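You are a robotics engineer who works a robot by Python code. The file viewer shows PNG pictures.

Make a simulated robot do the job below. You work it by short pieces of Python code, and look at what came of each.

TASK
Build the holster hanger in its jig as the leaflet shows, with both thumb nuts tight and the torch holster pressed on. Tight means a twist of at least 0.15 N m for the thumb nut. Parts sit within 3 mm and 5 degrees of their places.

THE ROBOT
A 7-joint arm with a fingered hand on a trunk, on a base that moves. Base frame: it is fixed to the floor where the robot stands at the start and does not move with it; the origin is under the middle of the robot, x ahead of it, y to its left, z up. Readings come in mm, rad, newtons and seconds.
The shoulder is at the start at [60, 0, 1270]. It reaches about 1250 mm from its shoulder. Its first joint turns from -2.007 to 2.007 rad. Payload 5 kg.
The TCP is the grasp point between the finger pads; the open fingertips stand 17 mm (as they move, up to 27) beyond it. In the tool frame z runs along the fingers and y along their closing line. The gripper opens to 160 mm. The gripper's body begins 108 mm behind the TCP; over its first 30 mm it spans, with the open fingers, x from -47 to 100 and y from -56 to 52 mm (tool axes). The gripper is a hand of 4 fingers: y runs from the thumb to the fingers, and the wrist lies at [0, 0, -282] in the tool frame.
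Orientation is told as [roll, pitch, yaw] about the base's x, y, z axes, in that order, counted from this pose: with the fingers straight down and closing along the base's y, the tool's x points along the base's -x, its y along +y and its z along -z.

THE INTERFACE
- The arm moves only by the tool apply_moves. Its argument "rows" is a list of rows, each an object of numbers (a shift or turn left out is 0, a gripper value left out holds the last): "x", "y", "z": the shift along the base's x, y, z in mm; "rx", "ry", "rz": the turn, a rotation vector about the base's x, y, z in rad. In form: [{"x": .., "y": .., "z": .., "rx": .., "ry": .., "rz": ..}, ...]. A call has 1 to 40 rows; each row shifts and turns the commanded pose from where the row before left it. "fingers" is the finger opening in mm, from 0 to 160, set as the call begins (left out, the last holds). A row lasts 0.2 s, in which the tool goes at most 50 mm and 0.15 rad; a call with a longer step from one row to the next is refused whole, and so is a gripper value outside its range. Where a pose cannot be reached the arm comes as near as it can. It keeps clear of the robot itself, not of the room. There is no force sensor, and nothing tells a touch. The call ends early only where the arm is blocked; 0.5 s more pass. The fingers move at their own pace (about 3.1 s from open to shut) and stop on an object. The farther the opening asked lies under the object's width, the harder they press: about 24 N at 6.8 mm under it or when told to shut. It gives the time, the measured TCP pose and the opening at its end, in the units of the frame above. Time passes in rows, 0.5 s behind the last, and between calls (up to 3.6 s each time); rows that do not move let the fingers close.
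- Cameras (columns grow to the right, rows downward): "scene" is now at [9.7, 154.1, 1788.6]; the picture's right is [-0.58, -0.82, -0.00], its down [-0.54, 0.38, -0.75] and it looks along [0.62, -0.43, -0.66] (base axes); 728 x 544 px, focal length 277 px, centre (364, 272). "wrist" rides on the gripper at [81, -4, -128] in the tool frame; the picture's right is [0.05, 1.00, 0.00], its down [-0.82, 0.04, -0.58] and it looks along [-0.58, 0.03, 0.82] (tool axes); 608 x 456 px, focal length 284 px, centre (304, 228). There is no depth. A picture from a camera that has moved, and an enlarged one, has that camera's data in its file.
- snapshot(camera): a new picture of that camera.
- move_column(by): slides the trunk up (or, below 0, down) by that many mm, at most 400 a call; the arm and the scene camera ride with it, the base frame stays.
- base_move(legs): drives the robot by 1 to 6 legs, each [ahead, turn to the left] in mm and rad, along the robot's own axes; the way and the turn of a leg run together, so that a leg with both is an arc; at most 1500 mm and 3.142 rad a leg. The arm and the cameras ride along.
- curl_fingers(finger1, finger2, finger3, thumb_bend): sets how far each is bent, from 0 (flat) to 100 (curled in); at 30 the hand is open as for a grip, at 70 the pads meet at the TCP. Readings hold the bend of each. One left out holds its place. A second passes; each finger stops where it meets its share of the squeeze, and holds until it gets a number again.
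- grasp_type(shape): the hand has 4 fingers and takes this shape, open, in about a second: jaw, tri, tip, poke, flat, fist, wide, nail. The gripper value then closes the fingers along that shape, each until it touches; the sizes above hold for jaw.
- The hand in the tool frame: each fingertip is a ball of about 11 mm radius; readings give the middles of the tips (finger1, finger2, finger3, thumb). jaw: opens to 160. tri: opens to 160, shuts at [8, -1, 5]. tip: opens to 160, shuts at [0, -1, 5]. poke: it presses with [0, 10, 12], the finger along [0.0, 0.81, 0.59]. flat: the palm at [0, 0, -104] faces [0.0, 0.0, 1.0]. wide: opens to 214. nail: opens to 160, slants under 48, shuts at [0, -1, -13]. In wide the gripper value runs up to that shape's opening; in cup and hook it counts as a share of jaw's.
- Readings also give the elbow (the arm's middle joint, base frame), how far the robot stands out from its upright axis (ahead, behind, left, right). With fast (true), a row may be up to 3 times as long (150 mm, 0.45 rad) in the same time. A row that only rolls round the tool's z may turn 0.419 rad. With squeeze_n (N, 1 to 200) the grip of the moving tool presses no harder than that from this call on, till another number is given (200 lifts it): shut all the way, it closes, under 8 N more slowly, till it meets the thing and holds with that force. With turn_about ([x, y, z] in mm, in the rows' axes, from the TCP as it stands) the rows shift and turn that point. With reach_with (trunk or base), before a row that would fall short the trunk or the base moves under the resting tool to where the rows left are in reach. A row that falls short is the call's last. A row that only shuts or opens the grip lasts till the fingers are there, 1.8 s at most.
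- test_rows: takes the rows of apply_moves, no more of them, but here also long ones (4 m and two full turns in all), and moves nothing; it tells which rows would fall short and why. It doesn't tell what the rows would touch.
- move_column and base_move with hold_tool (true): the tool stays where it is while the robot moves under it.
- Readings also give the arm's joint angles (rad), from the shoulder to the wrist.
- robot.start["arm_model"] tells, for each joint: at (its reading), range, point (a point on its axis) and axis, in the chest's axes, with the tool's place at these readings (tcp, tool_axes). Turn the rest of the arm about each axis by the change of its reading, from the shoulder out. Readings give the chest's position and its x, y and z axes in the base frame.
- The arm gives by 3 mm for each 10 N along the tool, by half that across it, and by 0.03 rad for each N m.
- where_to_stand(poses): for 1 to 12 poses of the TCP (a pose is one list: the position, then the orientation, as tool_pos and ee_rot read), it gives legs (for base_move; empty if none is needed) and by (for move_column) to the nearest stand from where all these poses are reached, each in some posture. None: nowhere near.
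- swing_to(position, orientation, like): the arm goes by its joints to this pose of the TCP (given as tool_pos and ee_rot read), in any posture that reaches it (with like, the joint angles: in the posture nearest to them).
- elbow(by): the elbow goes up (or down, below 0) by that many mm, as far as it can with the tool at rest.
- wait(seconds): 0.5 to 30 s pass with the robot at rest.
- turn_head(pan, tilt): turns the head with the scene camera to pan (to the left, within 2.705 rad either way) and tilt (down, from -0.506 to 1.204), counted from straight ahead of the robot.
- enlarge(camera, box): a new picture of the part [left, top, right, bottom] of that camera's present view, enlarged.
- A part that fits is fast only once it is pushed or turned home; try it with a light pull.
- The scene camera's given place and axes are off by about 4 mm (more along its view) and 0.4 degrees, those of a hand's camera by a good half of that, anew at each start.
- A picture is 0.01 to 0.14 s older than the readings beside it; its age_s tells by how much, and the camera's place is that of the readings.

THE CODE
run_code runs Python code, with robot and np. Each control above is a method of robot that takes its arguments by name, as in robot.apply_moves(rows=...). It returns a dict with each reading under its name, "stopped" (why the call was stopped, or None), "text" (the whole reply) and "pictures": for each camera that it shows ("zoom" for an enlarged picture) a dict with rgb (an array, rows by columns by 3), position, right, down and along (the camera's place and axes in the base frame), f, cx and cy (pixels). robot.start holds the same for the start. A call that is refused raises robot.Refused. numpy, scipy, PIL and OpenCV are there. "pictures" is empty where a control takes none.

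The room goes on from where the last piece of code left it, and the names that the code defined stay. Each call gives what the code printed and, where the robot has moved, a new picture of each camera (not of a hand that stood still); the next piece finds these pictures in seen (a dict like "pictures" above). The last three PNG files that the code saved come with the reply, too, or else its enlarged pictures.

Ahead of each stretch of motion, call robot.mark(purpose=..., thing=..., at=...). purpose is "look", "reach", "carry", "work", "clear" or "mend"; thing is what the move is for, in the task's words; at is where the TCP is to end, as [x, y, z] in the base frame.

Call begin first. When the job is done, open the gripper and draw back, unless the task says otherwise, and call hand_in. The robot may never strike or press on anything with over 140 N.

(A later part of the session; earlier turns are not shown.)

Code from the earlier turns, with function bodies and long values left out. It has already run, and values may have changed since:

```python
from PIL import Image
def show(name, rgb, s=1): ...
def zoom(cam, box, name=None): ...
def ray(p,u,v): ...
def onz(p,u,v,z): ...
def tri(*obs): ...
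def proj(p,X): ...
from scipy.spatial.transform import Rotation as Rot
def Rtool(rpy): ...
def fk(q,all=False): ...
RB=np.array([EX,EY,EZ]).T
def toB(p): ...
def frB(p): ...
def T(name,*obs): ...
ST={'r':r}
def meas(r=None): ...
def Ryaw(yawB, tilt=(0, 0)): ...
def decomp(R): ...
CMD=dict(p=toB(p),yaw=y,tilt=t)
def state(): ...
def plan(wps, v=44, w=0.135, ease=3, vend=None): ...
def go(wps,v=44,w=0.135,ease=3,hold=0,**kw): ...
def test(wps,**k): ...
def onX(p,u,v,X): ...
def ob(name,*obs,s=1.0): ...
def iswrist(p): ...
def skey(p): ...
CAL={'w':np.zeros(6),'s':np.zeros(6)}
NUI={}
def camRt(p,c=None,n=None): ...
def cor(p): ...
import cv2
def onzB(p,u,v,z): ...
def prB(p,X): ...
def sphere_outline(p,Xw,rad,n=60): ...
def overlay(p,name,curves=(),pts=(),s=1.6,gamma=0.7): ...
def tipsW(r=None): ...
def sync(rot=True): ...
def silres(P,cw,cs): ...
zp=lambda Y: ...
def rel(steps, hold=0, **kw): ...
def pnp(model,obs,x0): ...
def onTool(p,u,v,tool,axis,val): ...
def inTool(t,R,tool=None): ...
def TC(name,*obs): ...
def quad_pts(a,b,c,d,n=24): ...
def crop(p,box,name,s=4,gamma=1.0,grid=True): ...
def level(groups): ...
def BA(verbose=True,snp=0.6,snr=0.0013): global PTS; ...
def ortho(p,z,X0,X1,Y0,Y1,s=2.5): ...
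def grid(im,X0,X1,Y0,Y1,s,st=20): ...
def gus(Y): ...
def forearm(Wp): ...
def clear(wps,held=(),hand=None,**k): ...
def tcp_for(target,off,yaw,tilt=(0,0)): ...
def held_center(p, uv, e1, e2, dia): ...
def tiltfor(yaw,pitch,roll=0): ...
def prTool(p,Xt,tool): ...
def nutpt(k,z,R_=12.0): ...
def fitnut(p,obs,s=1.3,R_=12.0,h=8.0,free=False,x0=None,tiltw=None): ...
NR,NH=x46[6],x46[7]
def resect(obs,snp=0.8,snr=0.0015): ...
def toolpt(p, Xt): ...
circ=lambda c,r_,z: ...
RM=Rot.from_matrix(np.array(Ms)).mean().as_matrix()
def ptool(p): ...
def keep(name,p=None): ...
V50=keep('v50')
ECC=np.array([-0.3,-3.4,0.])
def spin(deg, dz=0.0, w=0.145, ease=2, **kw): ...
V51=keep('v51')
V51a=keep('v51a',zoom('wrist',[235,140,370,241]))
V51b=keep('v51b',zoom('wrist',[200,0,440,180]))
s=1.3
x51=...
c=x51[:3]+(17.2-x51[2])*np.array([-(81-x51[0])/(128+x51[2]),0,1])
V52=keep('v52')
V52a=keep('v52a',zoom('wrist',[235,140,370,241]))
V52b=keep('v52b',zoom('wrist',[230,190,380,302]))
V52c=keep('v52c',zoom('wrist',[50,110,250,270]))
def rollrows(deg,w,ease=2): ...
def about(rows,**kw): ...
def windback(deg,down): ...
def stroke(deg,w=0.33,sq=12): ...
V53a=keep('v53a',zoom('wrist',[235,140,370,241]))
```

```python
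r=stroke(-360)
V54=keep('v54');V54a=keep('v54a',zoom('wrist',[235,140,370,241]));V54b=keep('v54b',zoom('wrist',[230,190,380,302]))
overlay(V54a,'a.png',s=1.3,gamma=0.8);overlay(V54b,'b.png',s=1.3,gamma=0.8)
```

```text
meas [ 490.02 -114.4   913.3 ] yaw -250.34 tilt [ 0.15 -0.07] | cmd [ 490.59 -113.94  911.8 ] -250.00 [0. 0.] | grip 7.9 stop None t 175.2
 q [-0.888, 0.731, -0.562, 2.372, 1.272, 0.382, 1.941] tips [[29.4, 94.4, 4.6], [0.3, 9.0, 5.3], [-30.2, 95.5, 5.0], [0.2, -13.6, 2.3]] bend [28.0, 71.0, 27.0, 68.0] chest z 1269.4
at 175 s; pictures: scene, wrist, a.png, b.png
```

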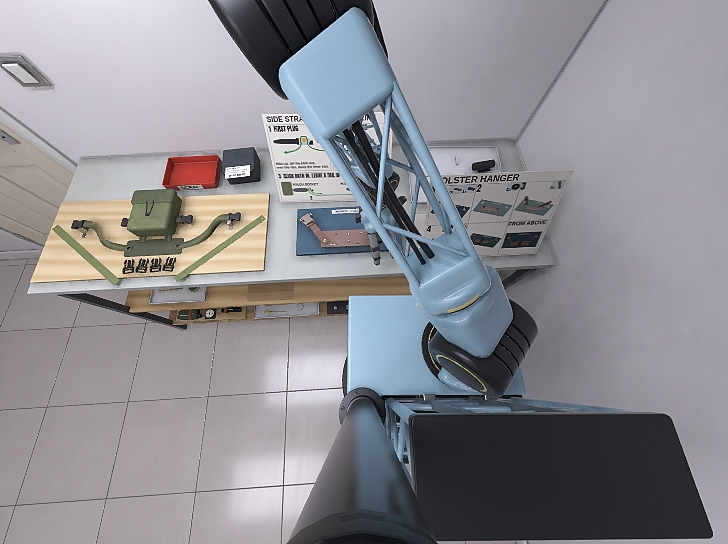

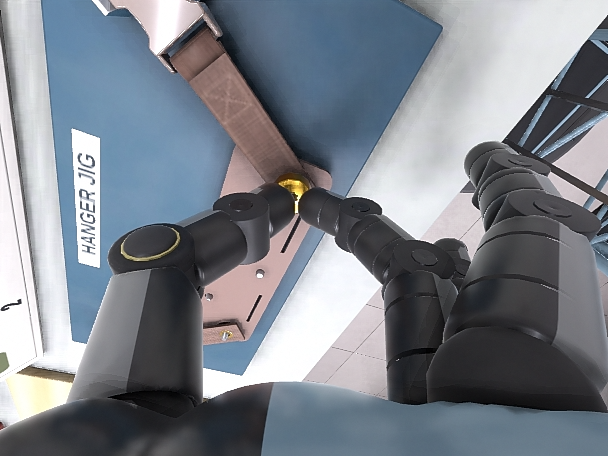

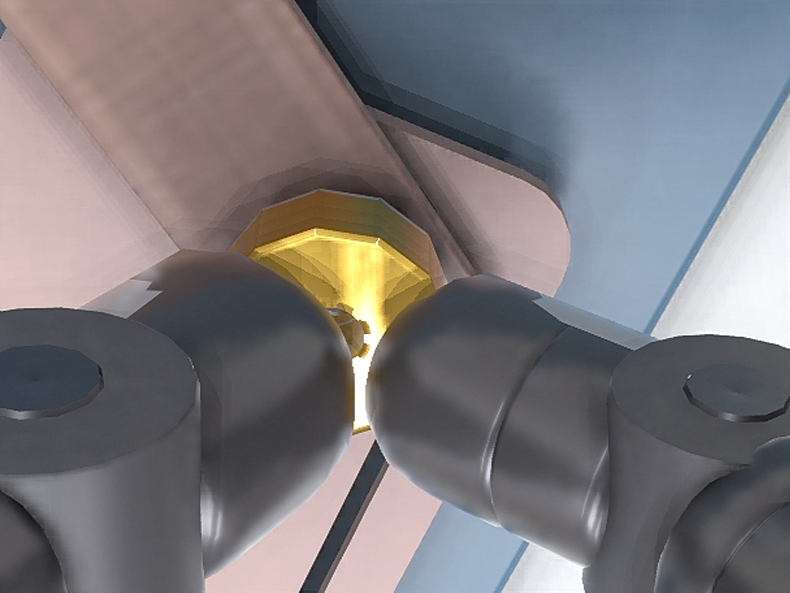

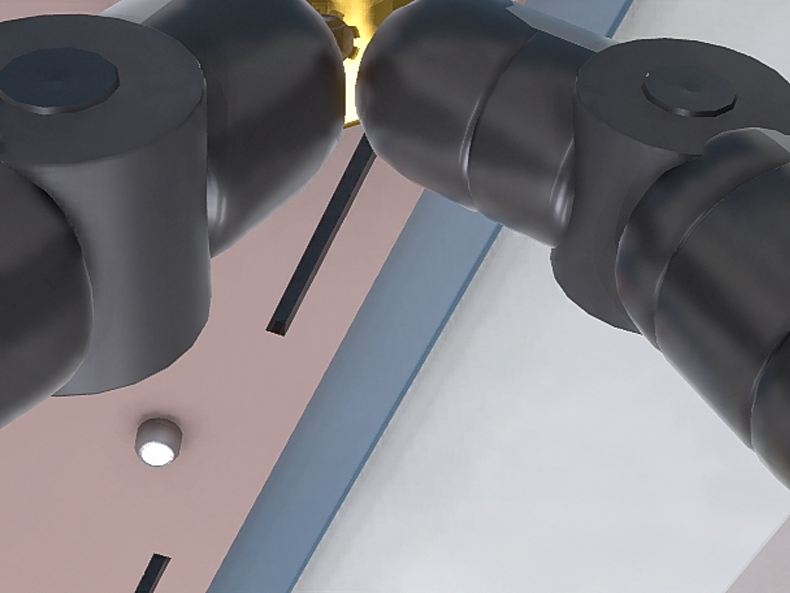

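```python
r=windback(360,1.1)
V55a=keep('v55a',zoom('wrist',[235,140,370,241]))
r=stroke(-360)
V56=keep('v56');V56a=keep('v56a',zoom('wrist',[235,140,370,241]));V56b=keep('v56b',zoom('wrist',[230,190,380,302]))
overlay(V55a,'a.png',s=1.3,gamma=0.8);overlay(V56a,'b.png',s=1.3,gamma=0.8);overlay(V56b,'c.png',s=1.3,gamma=0.8)
```

```text
meas [ 491.67 -115.6   911.1 ] yaw 110.24 tilt [-0.07  0.03] | cmd [ 490.59 -113.94  910.7 ] 110.00 [0. 0.] | grip 20.8 stop None t 179.6
 q [0.028, 0.702, 0.457, 2.367, -1.164, 0.316, -2.075] tips [[30.5, 124.7, -14.9], [-0.2, 20.8, 6.1], [-29.4, 123.8, -14.4], [0.1, -23.1, 3.6]] bend [1.0, 65.0, 2.0, 65.0] chest z 1269.4
meas [ 491.19 -115.93  911.5 ] yaw -250.22 tilt [0.19 0.31] | cmd [ 490.59 -113.94  910.7 ] -250.00 [0. 0.] | grip 7.6 stop None t 185.1
 q [-0.883, 0.733, -0.559, 2.367, 1.253, 0.386, 1.957] tips [[30.0, 98.4, 2.5], [0.1, 10.0, 4.8], [-29.5, 93.9, 5.0], [0.3, -14.0, 2.3]] bend [23.0, 70.0, 27.0, 68.0] chest z 1269.3
at 185 s; pictures: scene, wrist, a.png, b.png, c.png
```

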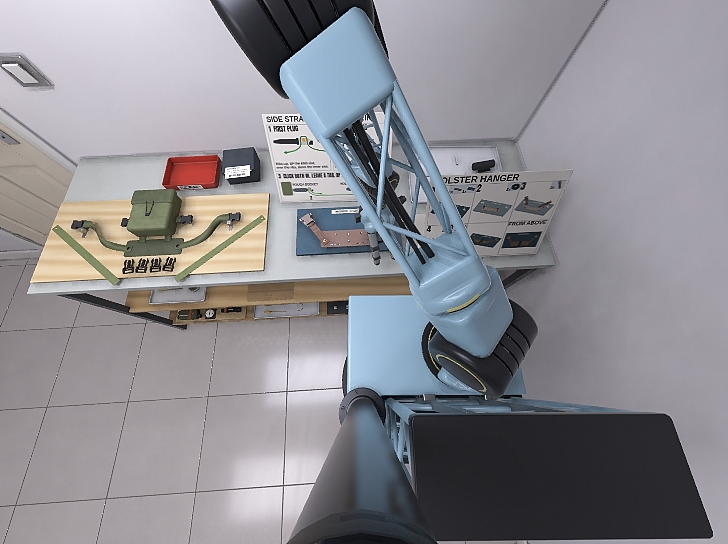

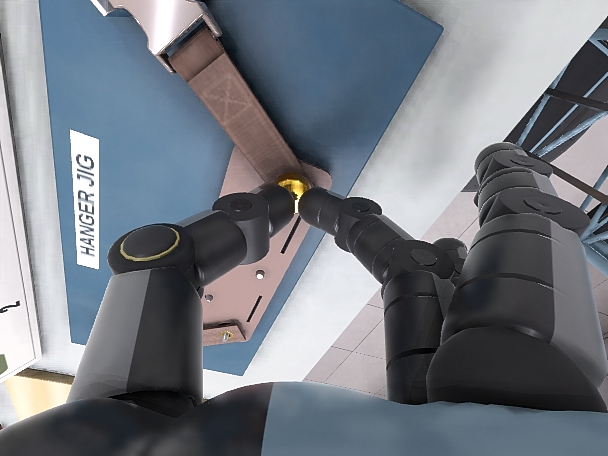

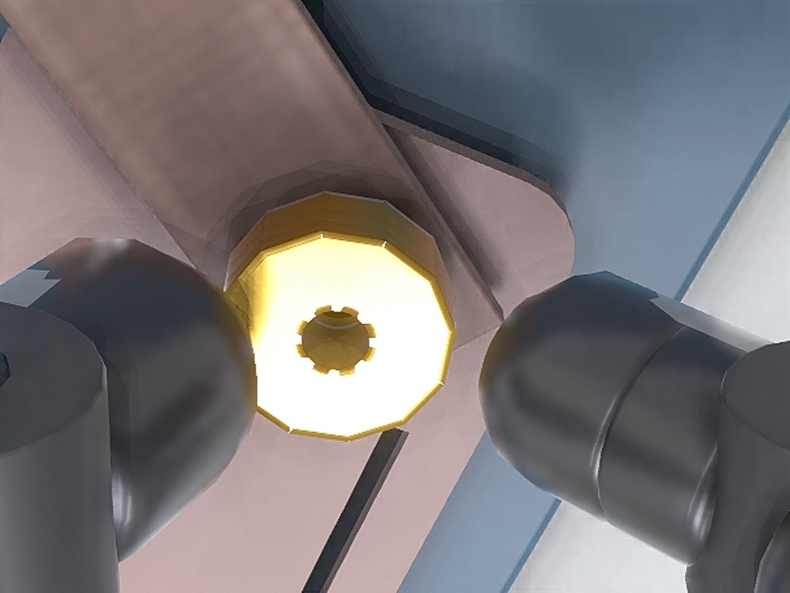

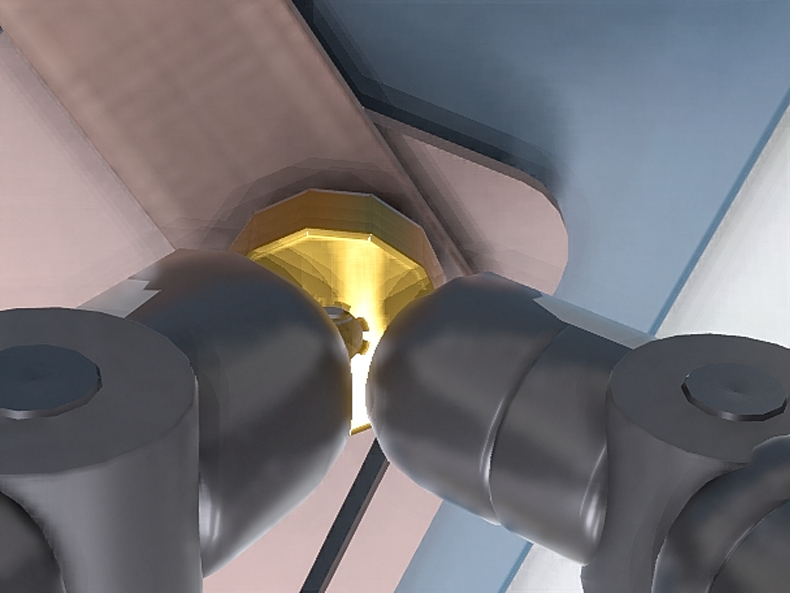

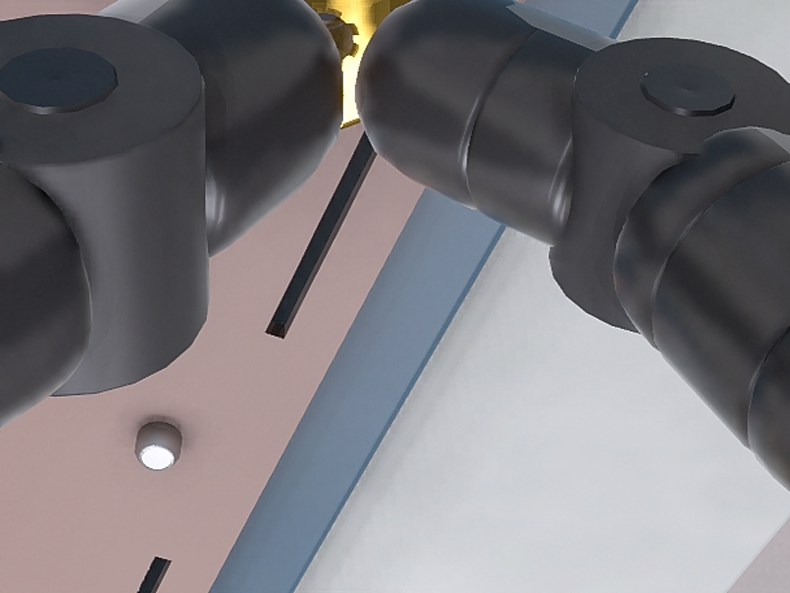

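```python
r=windback(360,0.7)
V57a=keep('v57a',zoom('wrist',[235,140,370,241]));overlay(V57a,'a.png',s=1.3,gamma=0.8)
J11=zoom('scene',[345,215,400,256])
```

```text
meas [ 491.47 -114.84  909.9 ] yaw 110.52 tilt [ 0.01 -0.18] | cmd [ 490.59 -113.94  910.  ] 110.00 [0. 0.] | grip 19.7 stop None t 189.4
 q [0.031, 0.707, 0.463, 2.368, -1.197, 0.318, -2.047] tips [[29.6, 124.0, -14.5], [0.4, 21.6, 7.2], [-30.4, 123.6, -13.9], [0.1, -23.1, 4.5]] bend [2.0, 65.0, 1.0, 65.0] chest z 1270.6
at 189 s; pictures: scene, wrist, a.png
```

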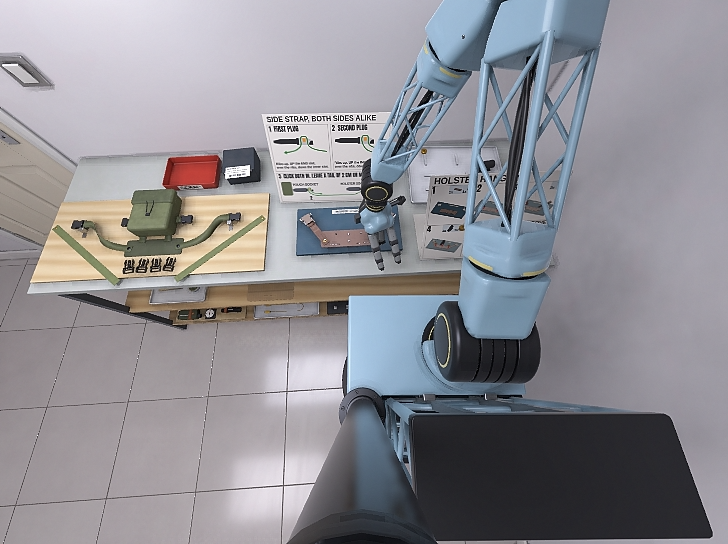

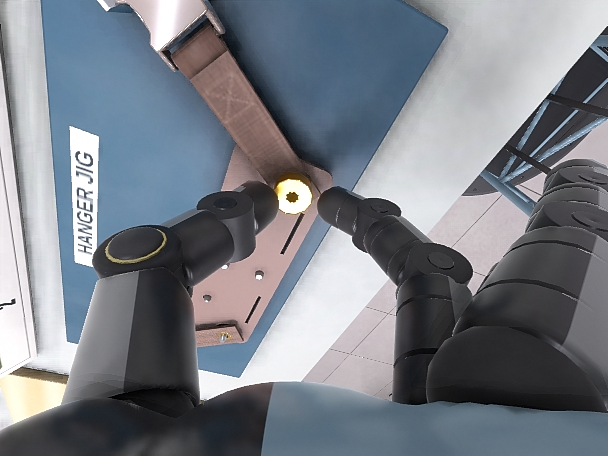

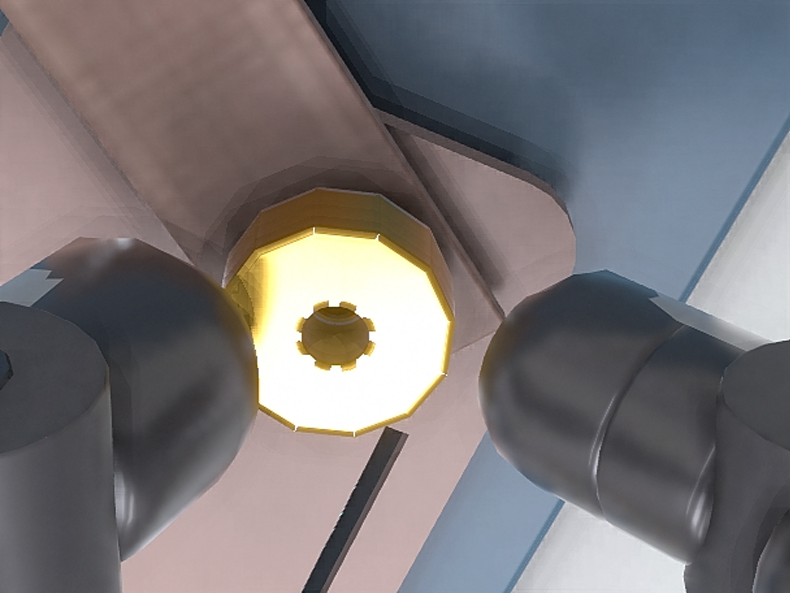

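```python
r=about([dict(z=-1.0),dict(x=0.)]+rollrows(-180,0.25),fingers=0,squeeze_n=12)
V58=keep('v58');V58a=keep('v58a',zoom('wrist',[235,140,370,241]));overlay(V58a,'a.png',s=1.3,gamma=0.8)
V58b=keep('v58b',zoom('wrist',[200,0,440,180]));overlay(V58b,'b.png',s=1.3,gamma=0.8)
```

```text
meas [ 495.81 -112.54  912.  ] yaw -70.07 tilt [-0.22  0.1 ] | cmd [ 496.77 -111.05  909.  ] -70.00 [0. 0.] | grip 9.7 stop None t 193.0
 q [-0.41, 0.646, -0.026, 2.351, 0.08, 0.148, -0.096] tips [[29.9, 94.5, 5.0], [-0.2, 10.8, 5.4], [-29.4, 101.0, 2.2], [0.2, -14.1, 2.1]] bend [27.0, 70.0, 22.0, 68.0] chest z 1269.7
at 193 s; pictures: scene, wrist, a.png, b.png
```

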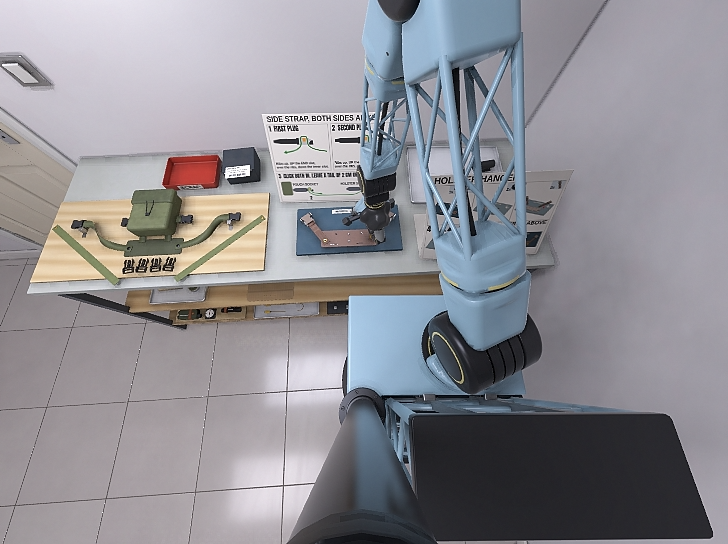

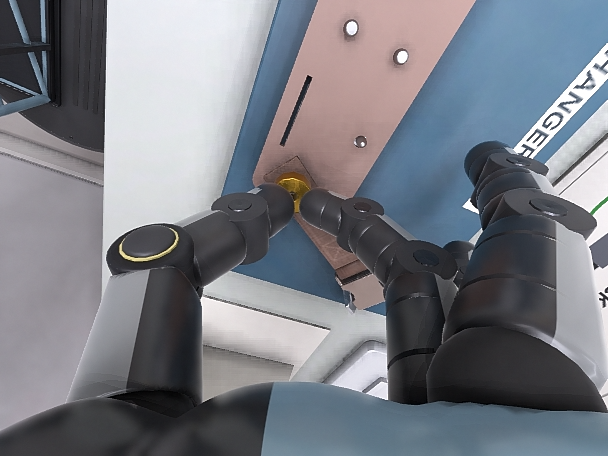

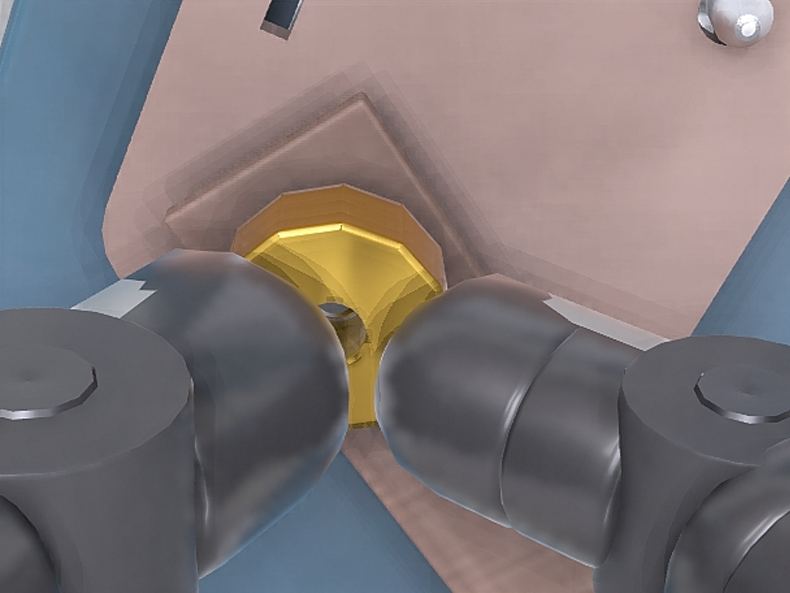

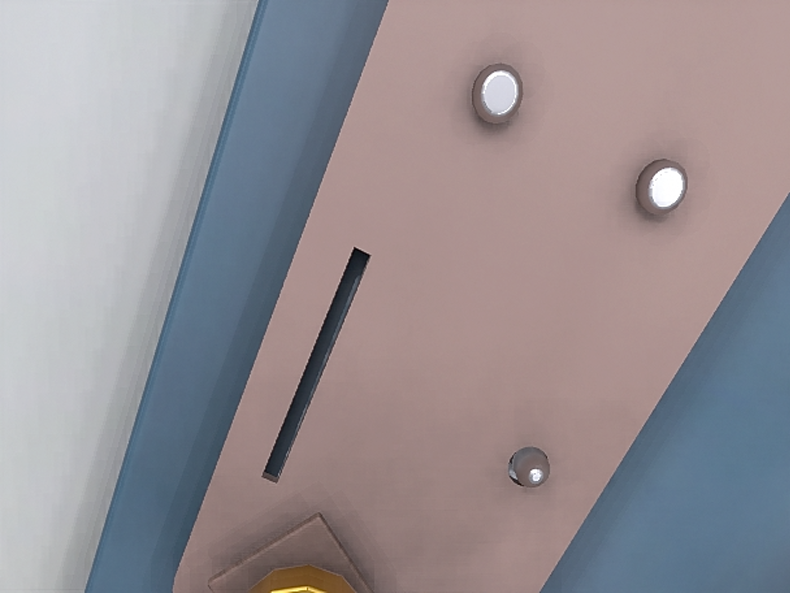

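```python
def board_view(p,box=(120,430,620,-230,200),z=863.5,s=2.0):
    q=dict(p);k=skey(p);old=NUI.pop(k,None);im=ortho(q,z,box[1],box[2],box[3],box[4],s)
    if old is not None: NUI[k]=old
    return im
def relyaw(pa,pb,mask):
    # true turn of the camera between two wrist pictures, from features on the fixed jig and bench
    ga=cv2.cvtColor(pa['rgb'],cv2.COLOR_RGB2GRAY);gb=cv2.cvtColor(pb['rgb'],cv2.COLOR_RGB2GRAY)
    pts=cv2.goodFeaturesToTrack(ga,200,0.03,6,mask=mask)
    n,st,_=cv2.calcOpticalFlowPyrLK(ga,gb,pts,None,winSize=(15,15),maxLevel=3)
    ok=st[:,0]==1;return pts[ok,0],n[ok,0]
V58c=keep('v58c',zoom('wrist',[440,30,608,230]));Image.fromarray(V58c['rgb']).save('a.png')
crop(V51,(430,20,608,230),'b.png',s=4);crop(V58,(430,20,608,230),'c.png',s=4)
```

```text
at 193 s; pictures: a.png, b.png, c.png
```

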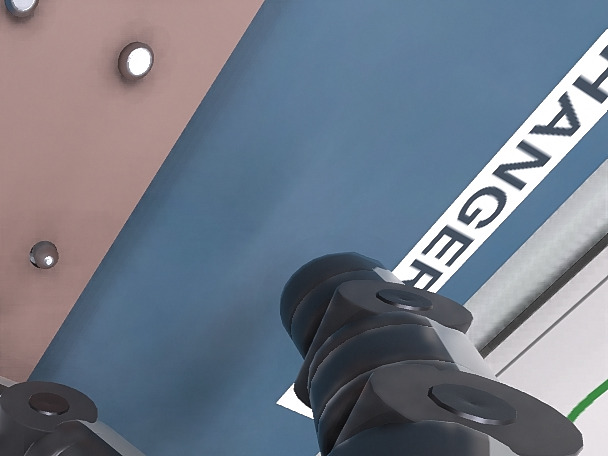

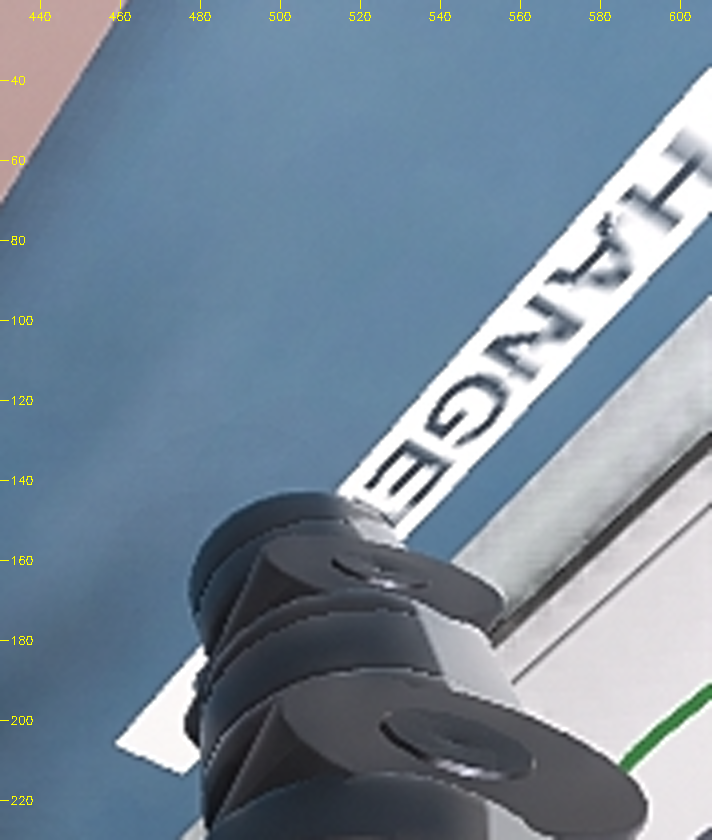

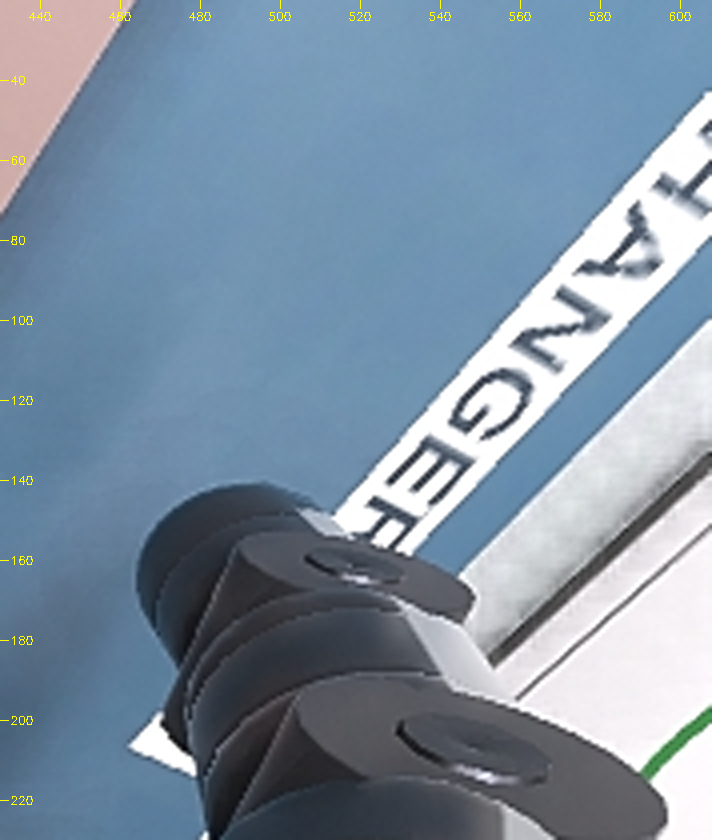

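```python
from scipy.ndimage import map_coordinates,gaussian_filter
LINES={'jig front':((452.6,-210,863.2),(453.2,150,863.2)),'label near':((613.4,-88,864.4),(614.3,29,864.4)),'label far':((629.3,-88,864.4),(630.2,29,864.4)),'bench':((368,-330,851),(368,200,851)),'leaflet':((681,-190,853),(681,200,853))}
def edge_plane(p,A_,B_,win=5,show=None):
    g=[gaussian_filter(p['rgb'][...,c].astype(float),0.7) for c in range(3)];H,W=g[0].shape
    q=cor(p);X=np.linspace(A_,B_,240);ok=np.array([(frB(x)-q['position'])@q['along']>30 for x in X]);U=np.array([prB(p,x) for x in X[ok]])
    U=U[(U[:,0]>win+2)&(U[:,0]<W-win-2)&(U[:,1]>win+2)&(U[:,1]<H-win-2)]
    if len(U)<15: return None
    t=(U[-1]-U[0])/np.linalg.norm(U[-1]-U[0]);n=np.array([-t[1],t[0]]);o=np.arange(-win,win+.01,0.1);E=[]
    for u in U:
        S=u+o[:,None]*n;pr=np.array([map_coordinates(c,[S[:,1]-.5,S[:,0]-.5],order=3,prefilter=False) for c in g]);d=np.linalg.norm(np.gradient(pr,axis=1),axis=0);i=d.argmax()
        if 3<i<len(o)-4 and d[i]>1.2: E.append(S[i])
    E=np.array(E)
    if len(E)<12: return None
    best=None;rs=np.random.RandomState(0)
    for _ in range(300):
        i,j=rs.choice(len(E),2,replace=False);tt=E[j]-E[i];L=np.linalg.norm(tt)
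        if L<25 or abs(tt@n)/L>0.03: continue
        inl=np.abs((E-E[i])@np.array([-tt[1],tt[0]])/L)<0.35
        if best is None or inl.sum()>best.sum(): best=inl
    if best is None or best.sum()<12: return None
    E=E[best];D=np.c_[(E[:,0]-p['cx'])/p['f'],(E[:,1]-p['cy'])/p['f'],np.ones(len(E))];D/=np.linalg.norm(D,axis=1)[:,None]
    nn=np.linalg.svd(D)[2][-1];return nn,len(E),np.linalg.norm(E.max(0)-E.min(0))
def trueyaw(p,names=None):
    Rct=RM@Rot.from_rotvec(CAL['w'][3:]).as_matrix();out={}
    for k,(A_,B_) in LINES.items():
        if names and k not in names: continue
        e=edge_plane(p,np.array(A_,float),np.array(B_,float))
        if e is None: continue
        nt_=Rct@e[0];d=np.cross(nt_,[0,0,1.]);a=np.degrees(np.arctan2(d[1],d[0]))
        out[k]=(round((a+90+90)%180-90,3),e[1],int(e[2]))
    return out
for nm,p in (('V51 unloaded',V51),('V58 seated',V58),('V50',V50),('V52',V52),('V54',V54),('V56',V56)): print(nm,trueyaw(p))
```

```text
V51 unloaded {'jig front': (np.float64(-69.258), 82, 212), 'label near': (np.float64(-68.956), 110, 210), 'label far': (np.float64(-69.061), 92, 180), 'bench': (np.float64(-69.396), 118, 294), 'leaflet': (np.float64(-71.059), 16, 202)}
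V58 seated {'jig front': (np.float64(-69.618), 79, 213), 'label near': (np.float64(-69.169), 86, 204), 'label far': (np.float64(-67.946), 61, 168), 'bench': (np.float64(-69.856), 102, 289), 'leaflet': (np.float64(-67.317), 20, 215)}
V50 {'jig front': (np.float64(-69.38), 219, 375), 'label near': (np.float64(-69.599), 199, 126), 'label far': (np.float64(-69.521), 182, 130), 'bench': (np.float64(-69.253), 141, 464), 'leaflet': (np.float64(-69.729), 21, 168)}
V52 {'jig front': (np.float64(-69.7), 219, 374), 'label near': (np.float64(-69.932), 208, 125), 'label far': (np.float64(-69.86), 189, 130), 'bench': (np.float64(-69.57), 130, 463), 'leaflet': (np.float64(-70.368), 22, 168)}
V54 {'jig front': (np.float64(-69.889), 217, 376), 'label near': (np.float64(-70.273), 204, 125), 'label far': (np.float64(-70.104), 200, 130), 'bench': (np.float64(-69.746), 122, 460), 'leaflet': (np.float64(-70.421), 21, 153)}
V56 {'jig front': (np.float64(-69.834), 217, 377), 'label near': (np.float64(-70.178), 240, 126), 'label far': (np.float64(-70.081), 185, 130), 'bench': (np.float64(-69.69), 124, 461), 'leaflet': (np.float64(-70.529), 24, 171)}
at 193 s; pictures: none, as the robot has not moved
```

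```python
robot.mark(purpose='work',thing='thumb nut (tighten)',at=list(frB([496,-112,911])))
r=about([dict(x=0.),dict(x=0.)]+rollrows(-24,0.06),fingers=0,squeeze_n=200)
def shots(tag):
    return dict(full=keep(tag),nut=keep(tag+'a',zoom('wrist',[235,140,370,241])),top=keep(tag+'t',zoom('wrist',[0,0,304,228])),top2=keep(tag+'u',zoom('wrist',[304,0,608,228])))
A59=shots('v59');overlay(A59['nut'],'a.png',s=1.3,gamma=0.8);print(trueyaw(A59['full']))
```

```text
meas [ 498.06 -112.91  910.  ] yaw -94.08 tilt [-0.09  0.41] | cmd [ 497.09 -112.43  909.  ] -94.00 [0. 0.] | grip 9.5 stop None t 195.3
 q [-0.447, 0.648, -0.07, 2.351, 0.276, 0.155, 0.133] tips [[29.9, 95.3, 5.6], [-0.2, 10.8, 5.4], [-30.4, 94.7, 4.7], [0.2, -14.1, 2.1]] bend [27.0, 70.0, 26.0, 68.0] chest z 1269.7
{'jig front': (np.float64(86.213), 84, 271), 'label near': (np.float64(86.422), 125, 133), 'label far': (np.float64(86.421), 70, 136), 'bench': (np.float64(86.079), 46, 146), 'leaflet': (np.float64(88.027), 24, 130)}
at 195 s; pictures: scene, wrist, a.png
```

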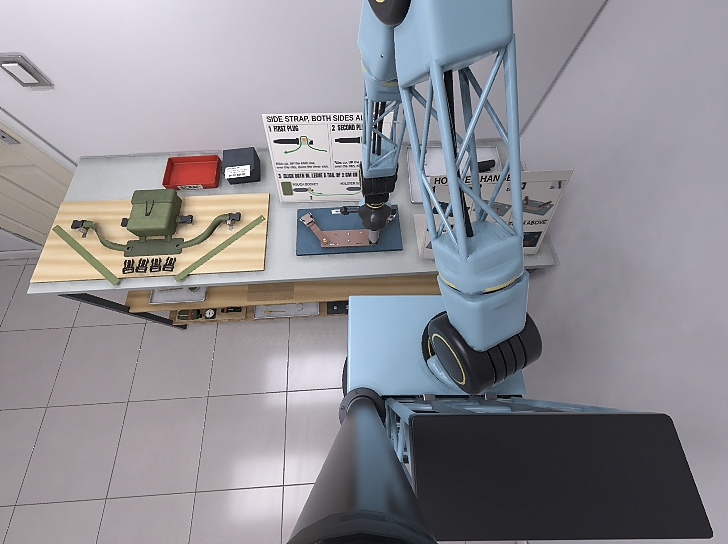

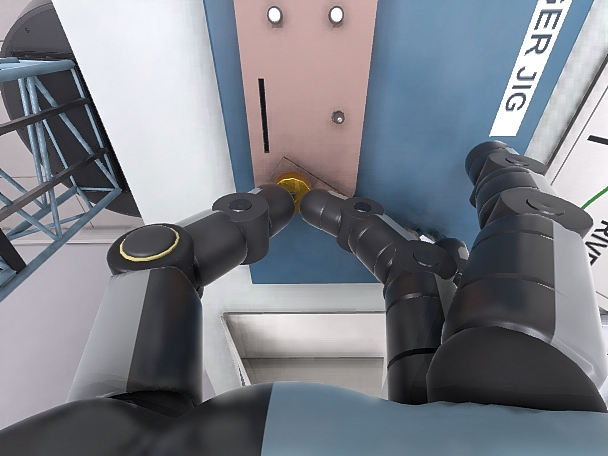

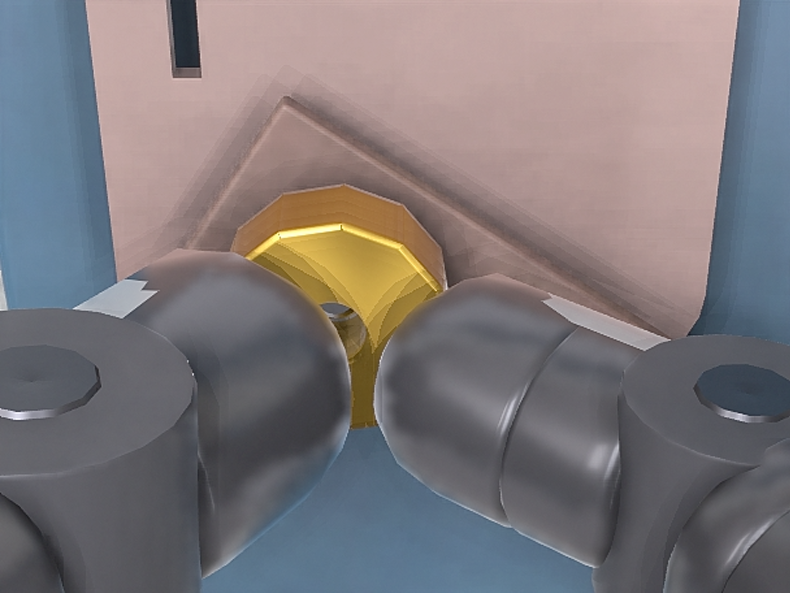

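```python
r=about(rollrows(-156,0.17),fingers=0)
A60=shots('v60');overlay(A60['nut'],'a.png',s=1.3,gamma=0.8);print(trueyaw(A60['full']))
V60b=keep('v60b',zoom('wrist',[230,190,380,302]));overlay(V60b,'b.png',s=1.3,gamma=0.8)
```

```text
meas [ 490.33 -114.44  910.8 ] yaw -249.88 tilt [-0.14 -0.29] | cmd [ 490.59 -113.94  909.  ] -250.00 [0. 0.] | grip 9.6 stop None t 199.3
 q [-0.88, 0.733, -0.552, 2.37, 1.267, 0.374, 1.941] tips [[29.9, 95.3, 5.6], [-0.2, 10.8, 5.4], [-30.4, 94.7, 4.7], [0.2, -14.1, 2.1]] bend [27.0, 70.0, 26.0, 68.0] chest z 1269.8
{'jig front': (np.float64(-69.742), 217, 377), 'label near': (np.float64(-69.831), 219, 126), 'label far': (np.float64(-69.704), 192, 131), 'bench': (np.float64(-69.702), 126, 457), 'leaflet': (np.float64(-70.114), 20, 150)}
at 199 s; pictures: scene, wrist, a.png, b.png
```

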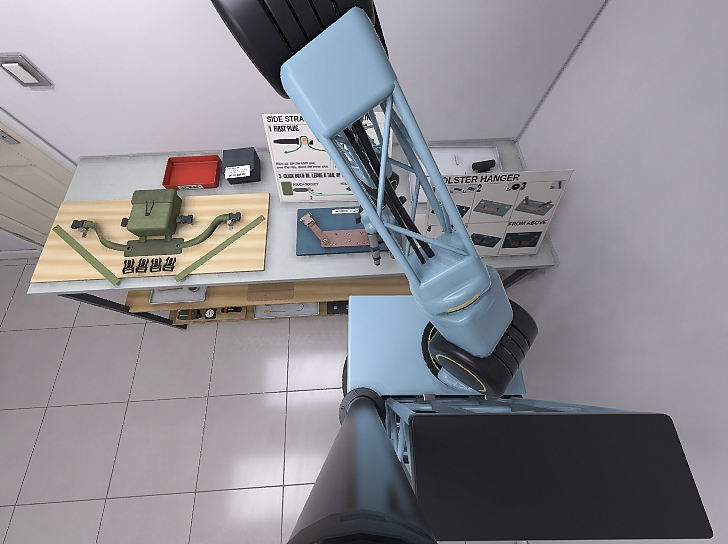

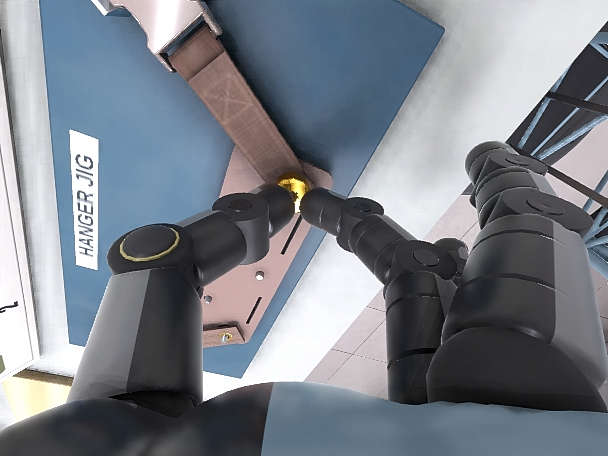

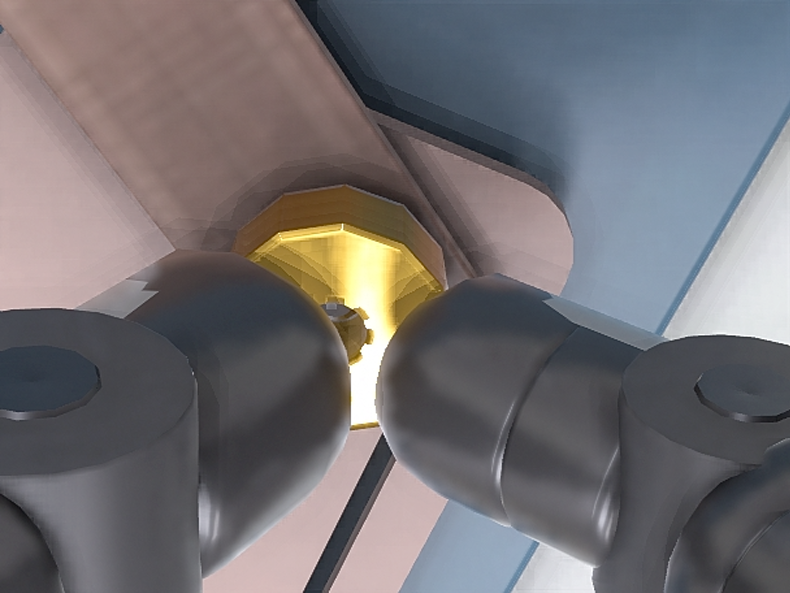

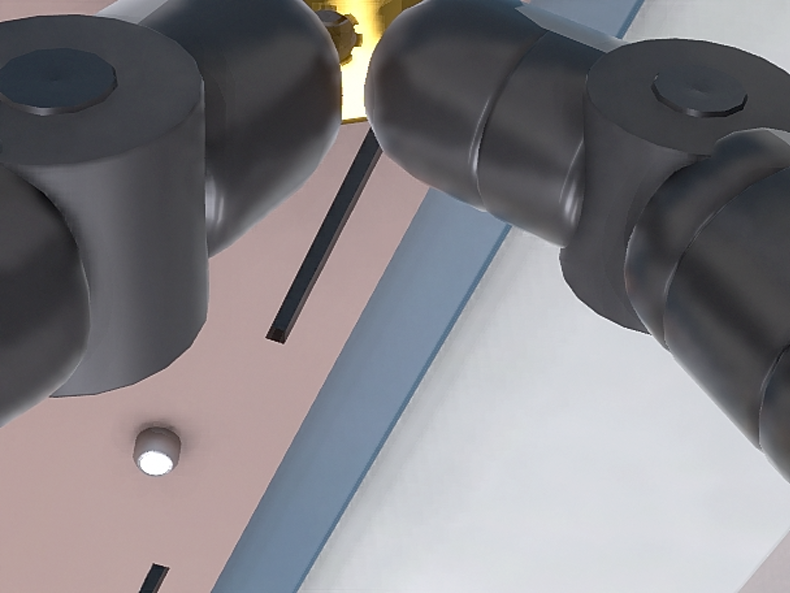

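```python
r=windback(348,0.8)
V61a=keep('v61a',zoom('wrist',[235,140,370,241]));overlay(V61a,'a.png',s=1.3,gamma=0.8)
r=about([dict(x=0.),dict(x=0.)]+rollrows(-168,0.17),fingers=0,squeeze_n=200)
A62=shots('v62');overlay(A62['nut'],'b.png',s=1.3,gamma=0.8);print(trueyaw(A62['full']))
```

```text
meas [ 489.02 -113.95  908.8 ] yaw 98.26 tilt [ 0.36 -0.06] | cmd [ 490.35 -113.27  908.2 ] 98.00 [0. 0.] | grip 19.5 stop None t 203.8
 q [-0.019, 0.691, 0.403, 2.372, -1.141, 0.274, -1.881] tips [[29.6, 122.1, -11.0], [0.3, 21.0, 7.1], [-29.9, 124.5, -14.6], [0.1, -23.9, 4.0]] bend [3.0, 64.0, 1.0, 65.0] chest z 1270.0
meas [ 498.85 -112.39  911.2 ] yaw -69.96 tilt [-0.04 -0.38] | cmd [ 496.77 -111.05  908.2 ] -70.00 [0. 0.] | grip 6.3 stop None t 209.0
 q [-0.407, 0.648, -0.024, 2.354, 0.096, 0.136, -0.115] tips [[29.7, 94.5, 4.6], [-0.4, 7.9, 5.2], [-30.1, 96.0, 4.1], [0.3, -16.3, 2.6]] bend [27.0, 71.0, 26.0, 67.0] chest z 1270.0
{'jig front': (np.float64(-69.64), 80, 213), 'label near': (np.float64(-69.56), 99, 211), 'label far': (np.float64(-69.661), 66, 178), 'bench': (np.float64(-69.71), 109, 297), 'leaflet': (np.float64(-68.255), 22, 183)}
at 209 s; pictures: scene, wrist, a.png, b.png
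```

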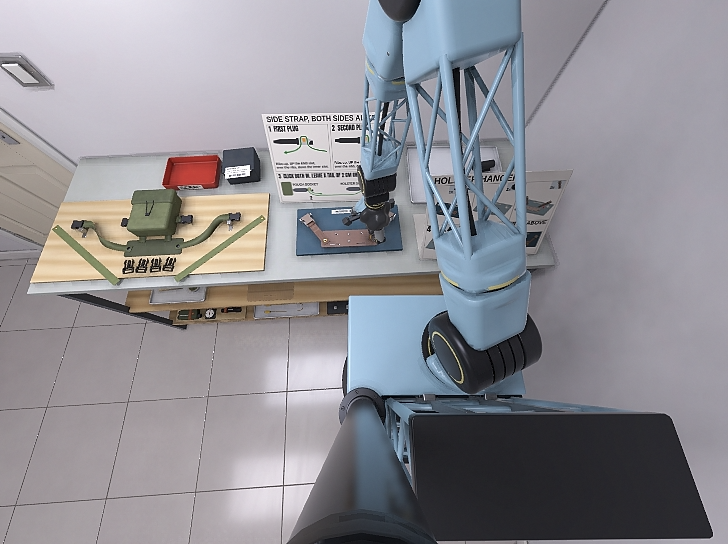

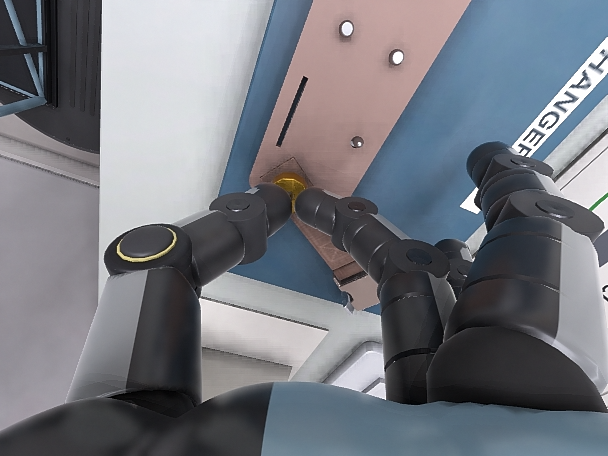

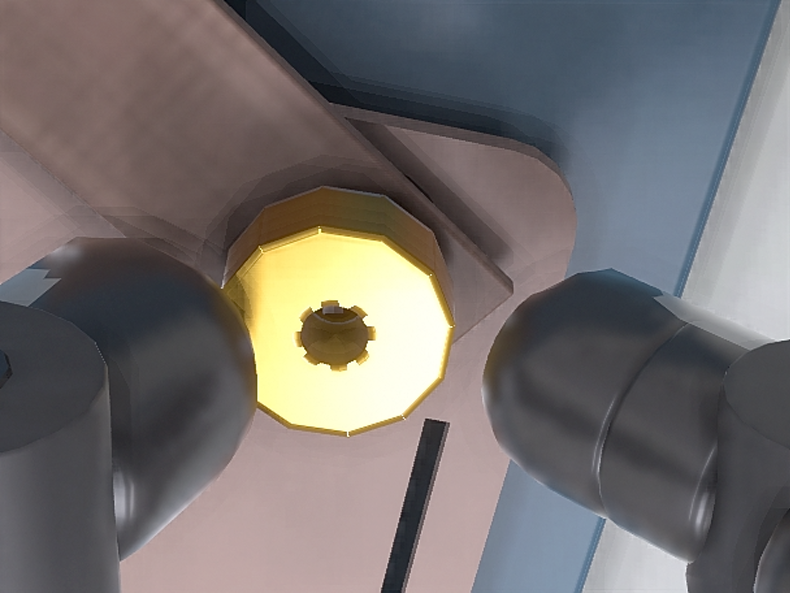

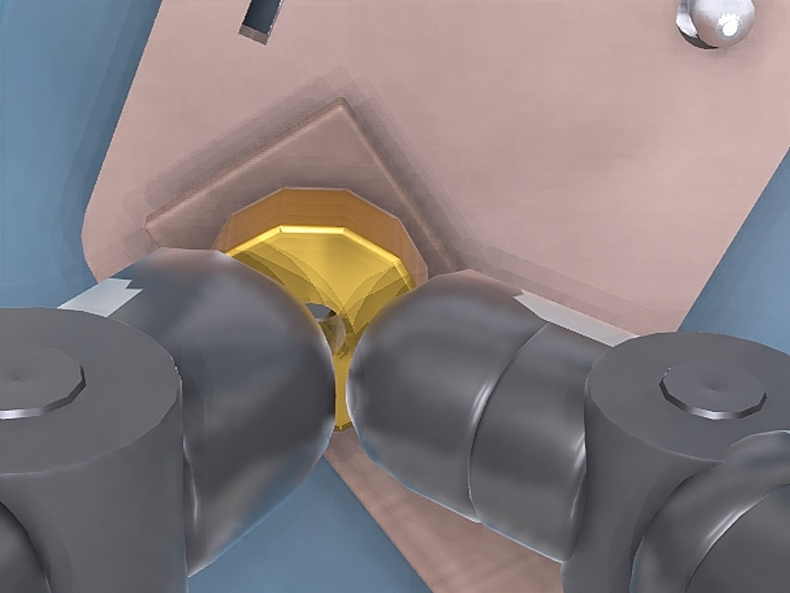

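```python
r=about(rollrows(-90,0.15),fingers=0)
A63=shots('v63');overlay(A63['nut'],'a.png',s=1.3,gamma=0.8);print(trueyaw(A63['full']))
```

```text
meas [ 495.43 -118.19  910.1 ] yaw -160.14 tilt [-0.34 -0.06] | cmd [ 495.12 -115.59  908.2 ] -160.00 [0. 0.] | grip 5.9 stop None t 211.8
 q [-0.595, 0.661, -0.239, 2.36, 0.805, 0.194, 0.775] tips [[29.7, 94.5, 4.6], [-0.4, 7.9, 5.2], [-30.1, 96.0, 4.1], [1.0, -15.4, 3.4]] bend [27.0, 71.0, 26.0, 67.0] chest z 1270.0
{'jig front': (np.float64(19.901), 111, 338), 'bench': (np.float64(19.83), 84, 321)}
at 212 s; pictures: scene, wrist, a.png
```

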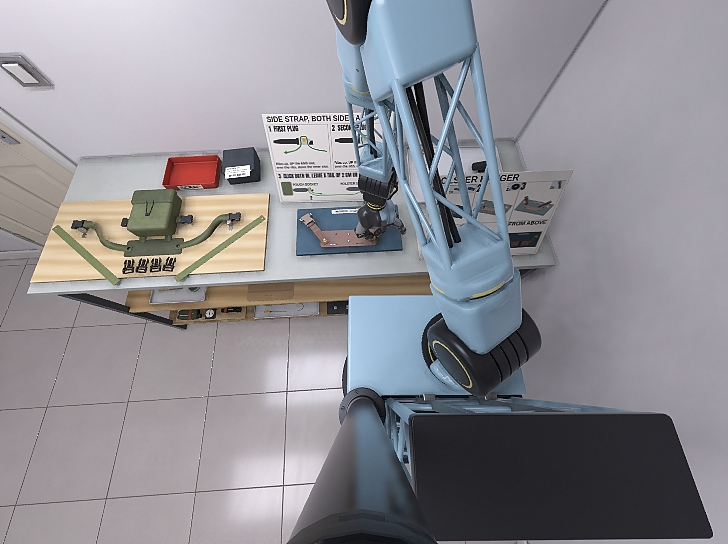

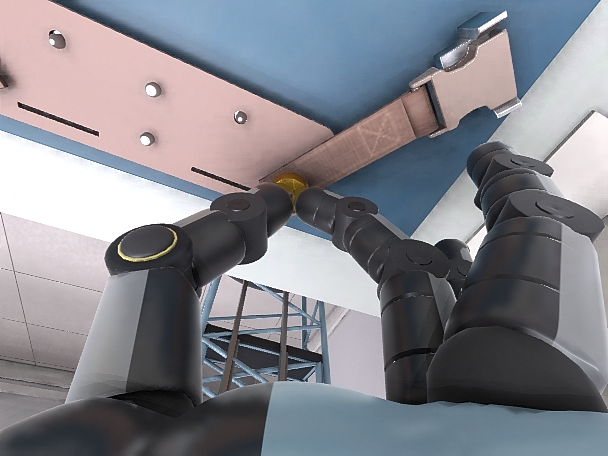

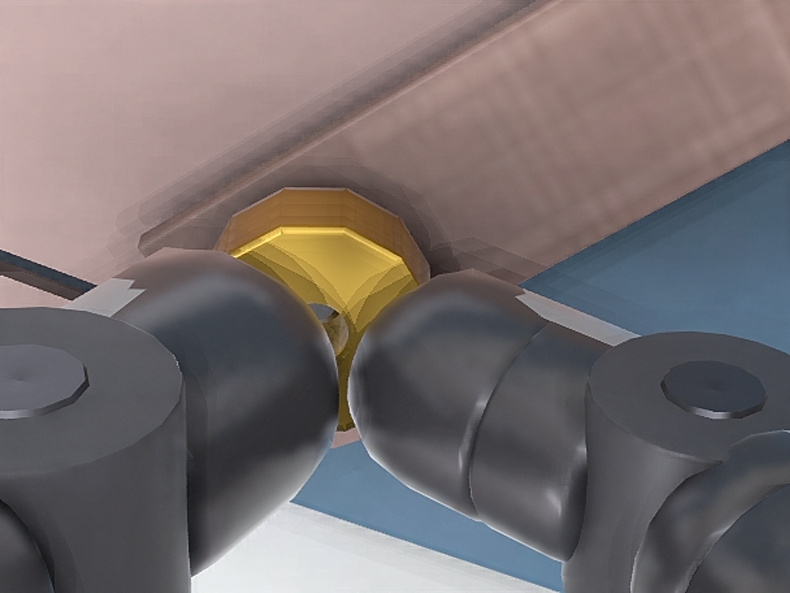

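```python
r=about(rollrows(-80,0.15),fingers=0)
A64=shots('v64');overlay(A64['nut'],'a.png',s=1.3,gamma=0.8);print(trueyaw(A64['full']))
```

```text
meas [ 489.43 -116.66  910.7 ] yaw -239.85 tilt [-0.14  0.12] | cmd [ 490.88 -114.46  908.2 ] -240.00 [0. 0.] | grip 5.3 stop None t 214.6
 q [-0.846, 0.723, -0.518, 2.37, 1.23, 0.356, 1.785] tips [[29.7, 94.5, 4.6], [-0.4, 7.9, 5.2], [-30.1, 96.0, 4.1], [1.0, -15.4, 3.4]] bend [27.0, 71.0, 26.0, 68.0] chest z 1269.4
{'jig front': (np.float64(-59.4), 215, 379), 'label near': (np.float64(-59.503), 240, 137), 'label far': (np.float64(-59.467), 189, 143), 'bench': (np.float64(-59.329), 140, 457)}
at 215 s; pictures: scene, wrist, a.png
```

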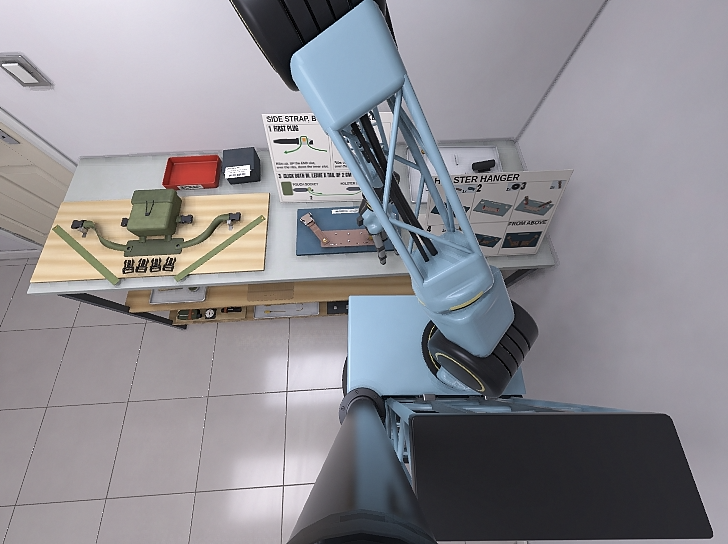

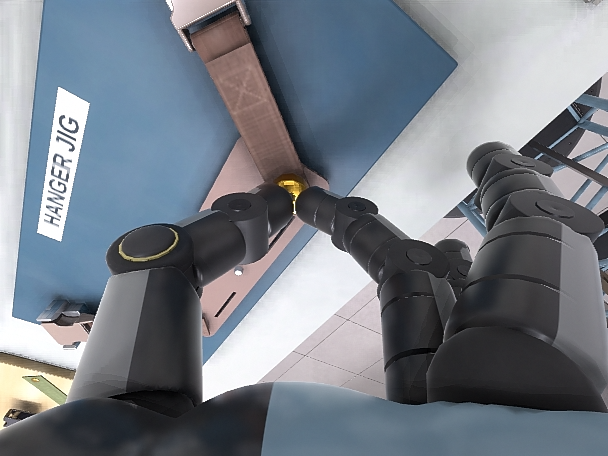

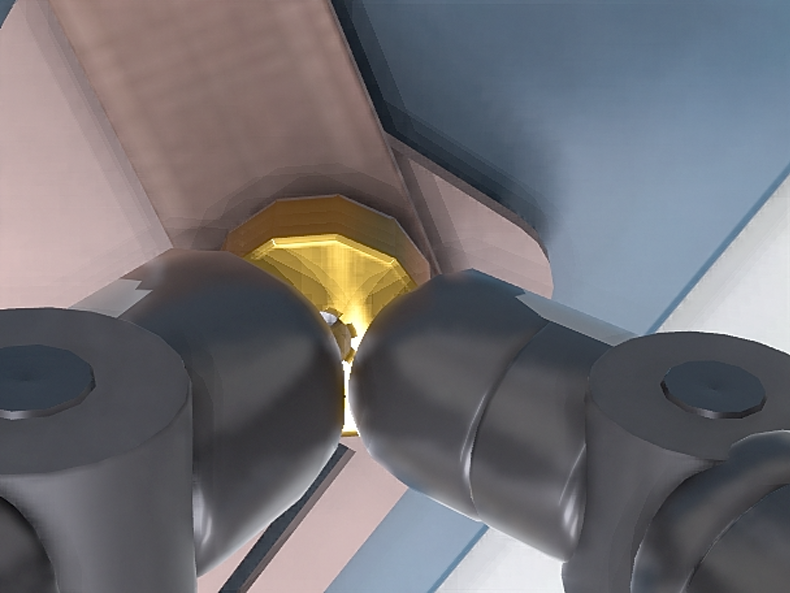

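```python
r=about(rollrows(-12,0.05),fingers=0)
A65=shots('v65');overlay(A65['nut'],'a.png',s=1.3,gamma=0.8);print(trueyaw(A65['full']))
```

```text
meas [ 489.64 -115.22  909.8 ] yaw -251.20 tilt [-0.09  0.27] | cmd [ 490.54 -113.83  908.2 ] -252.00 [0. 0.] | grip 5.3 stop None t 216.1
 q [-0.881, 0.735, -0.555, 2.367, 1.251, 0.382, 1.974] tips [[29.7, 94.5, 4.6], [-0.4, 7.9, 5.2], [-30.1, 96.0, 4.1], [1.0, -15.4, 3.4]] bend [27.0, 71.0, 26.0, 68.0] chest z 1269.4
{'jig front': (np.float64(-70.859), 219, 379), 'label near': (np.float64(-70.967), 194, 126), 'label far': (np.float64(-70.852), 195, 130), 'bench': (np.float64(-70.805), 124, 463), 'leaflet': (np.float64(-71.103), 20, 148)}
at 216 s; pictures: scene, wrist, a.png
```

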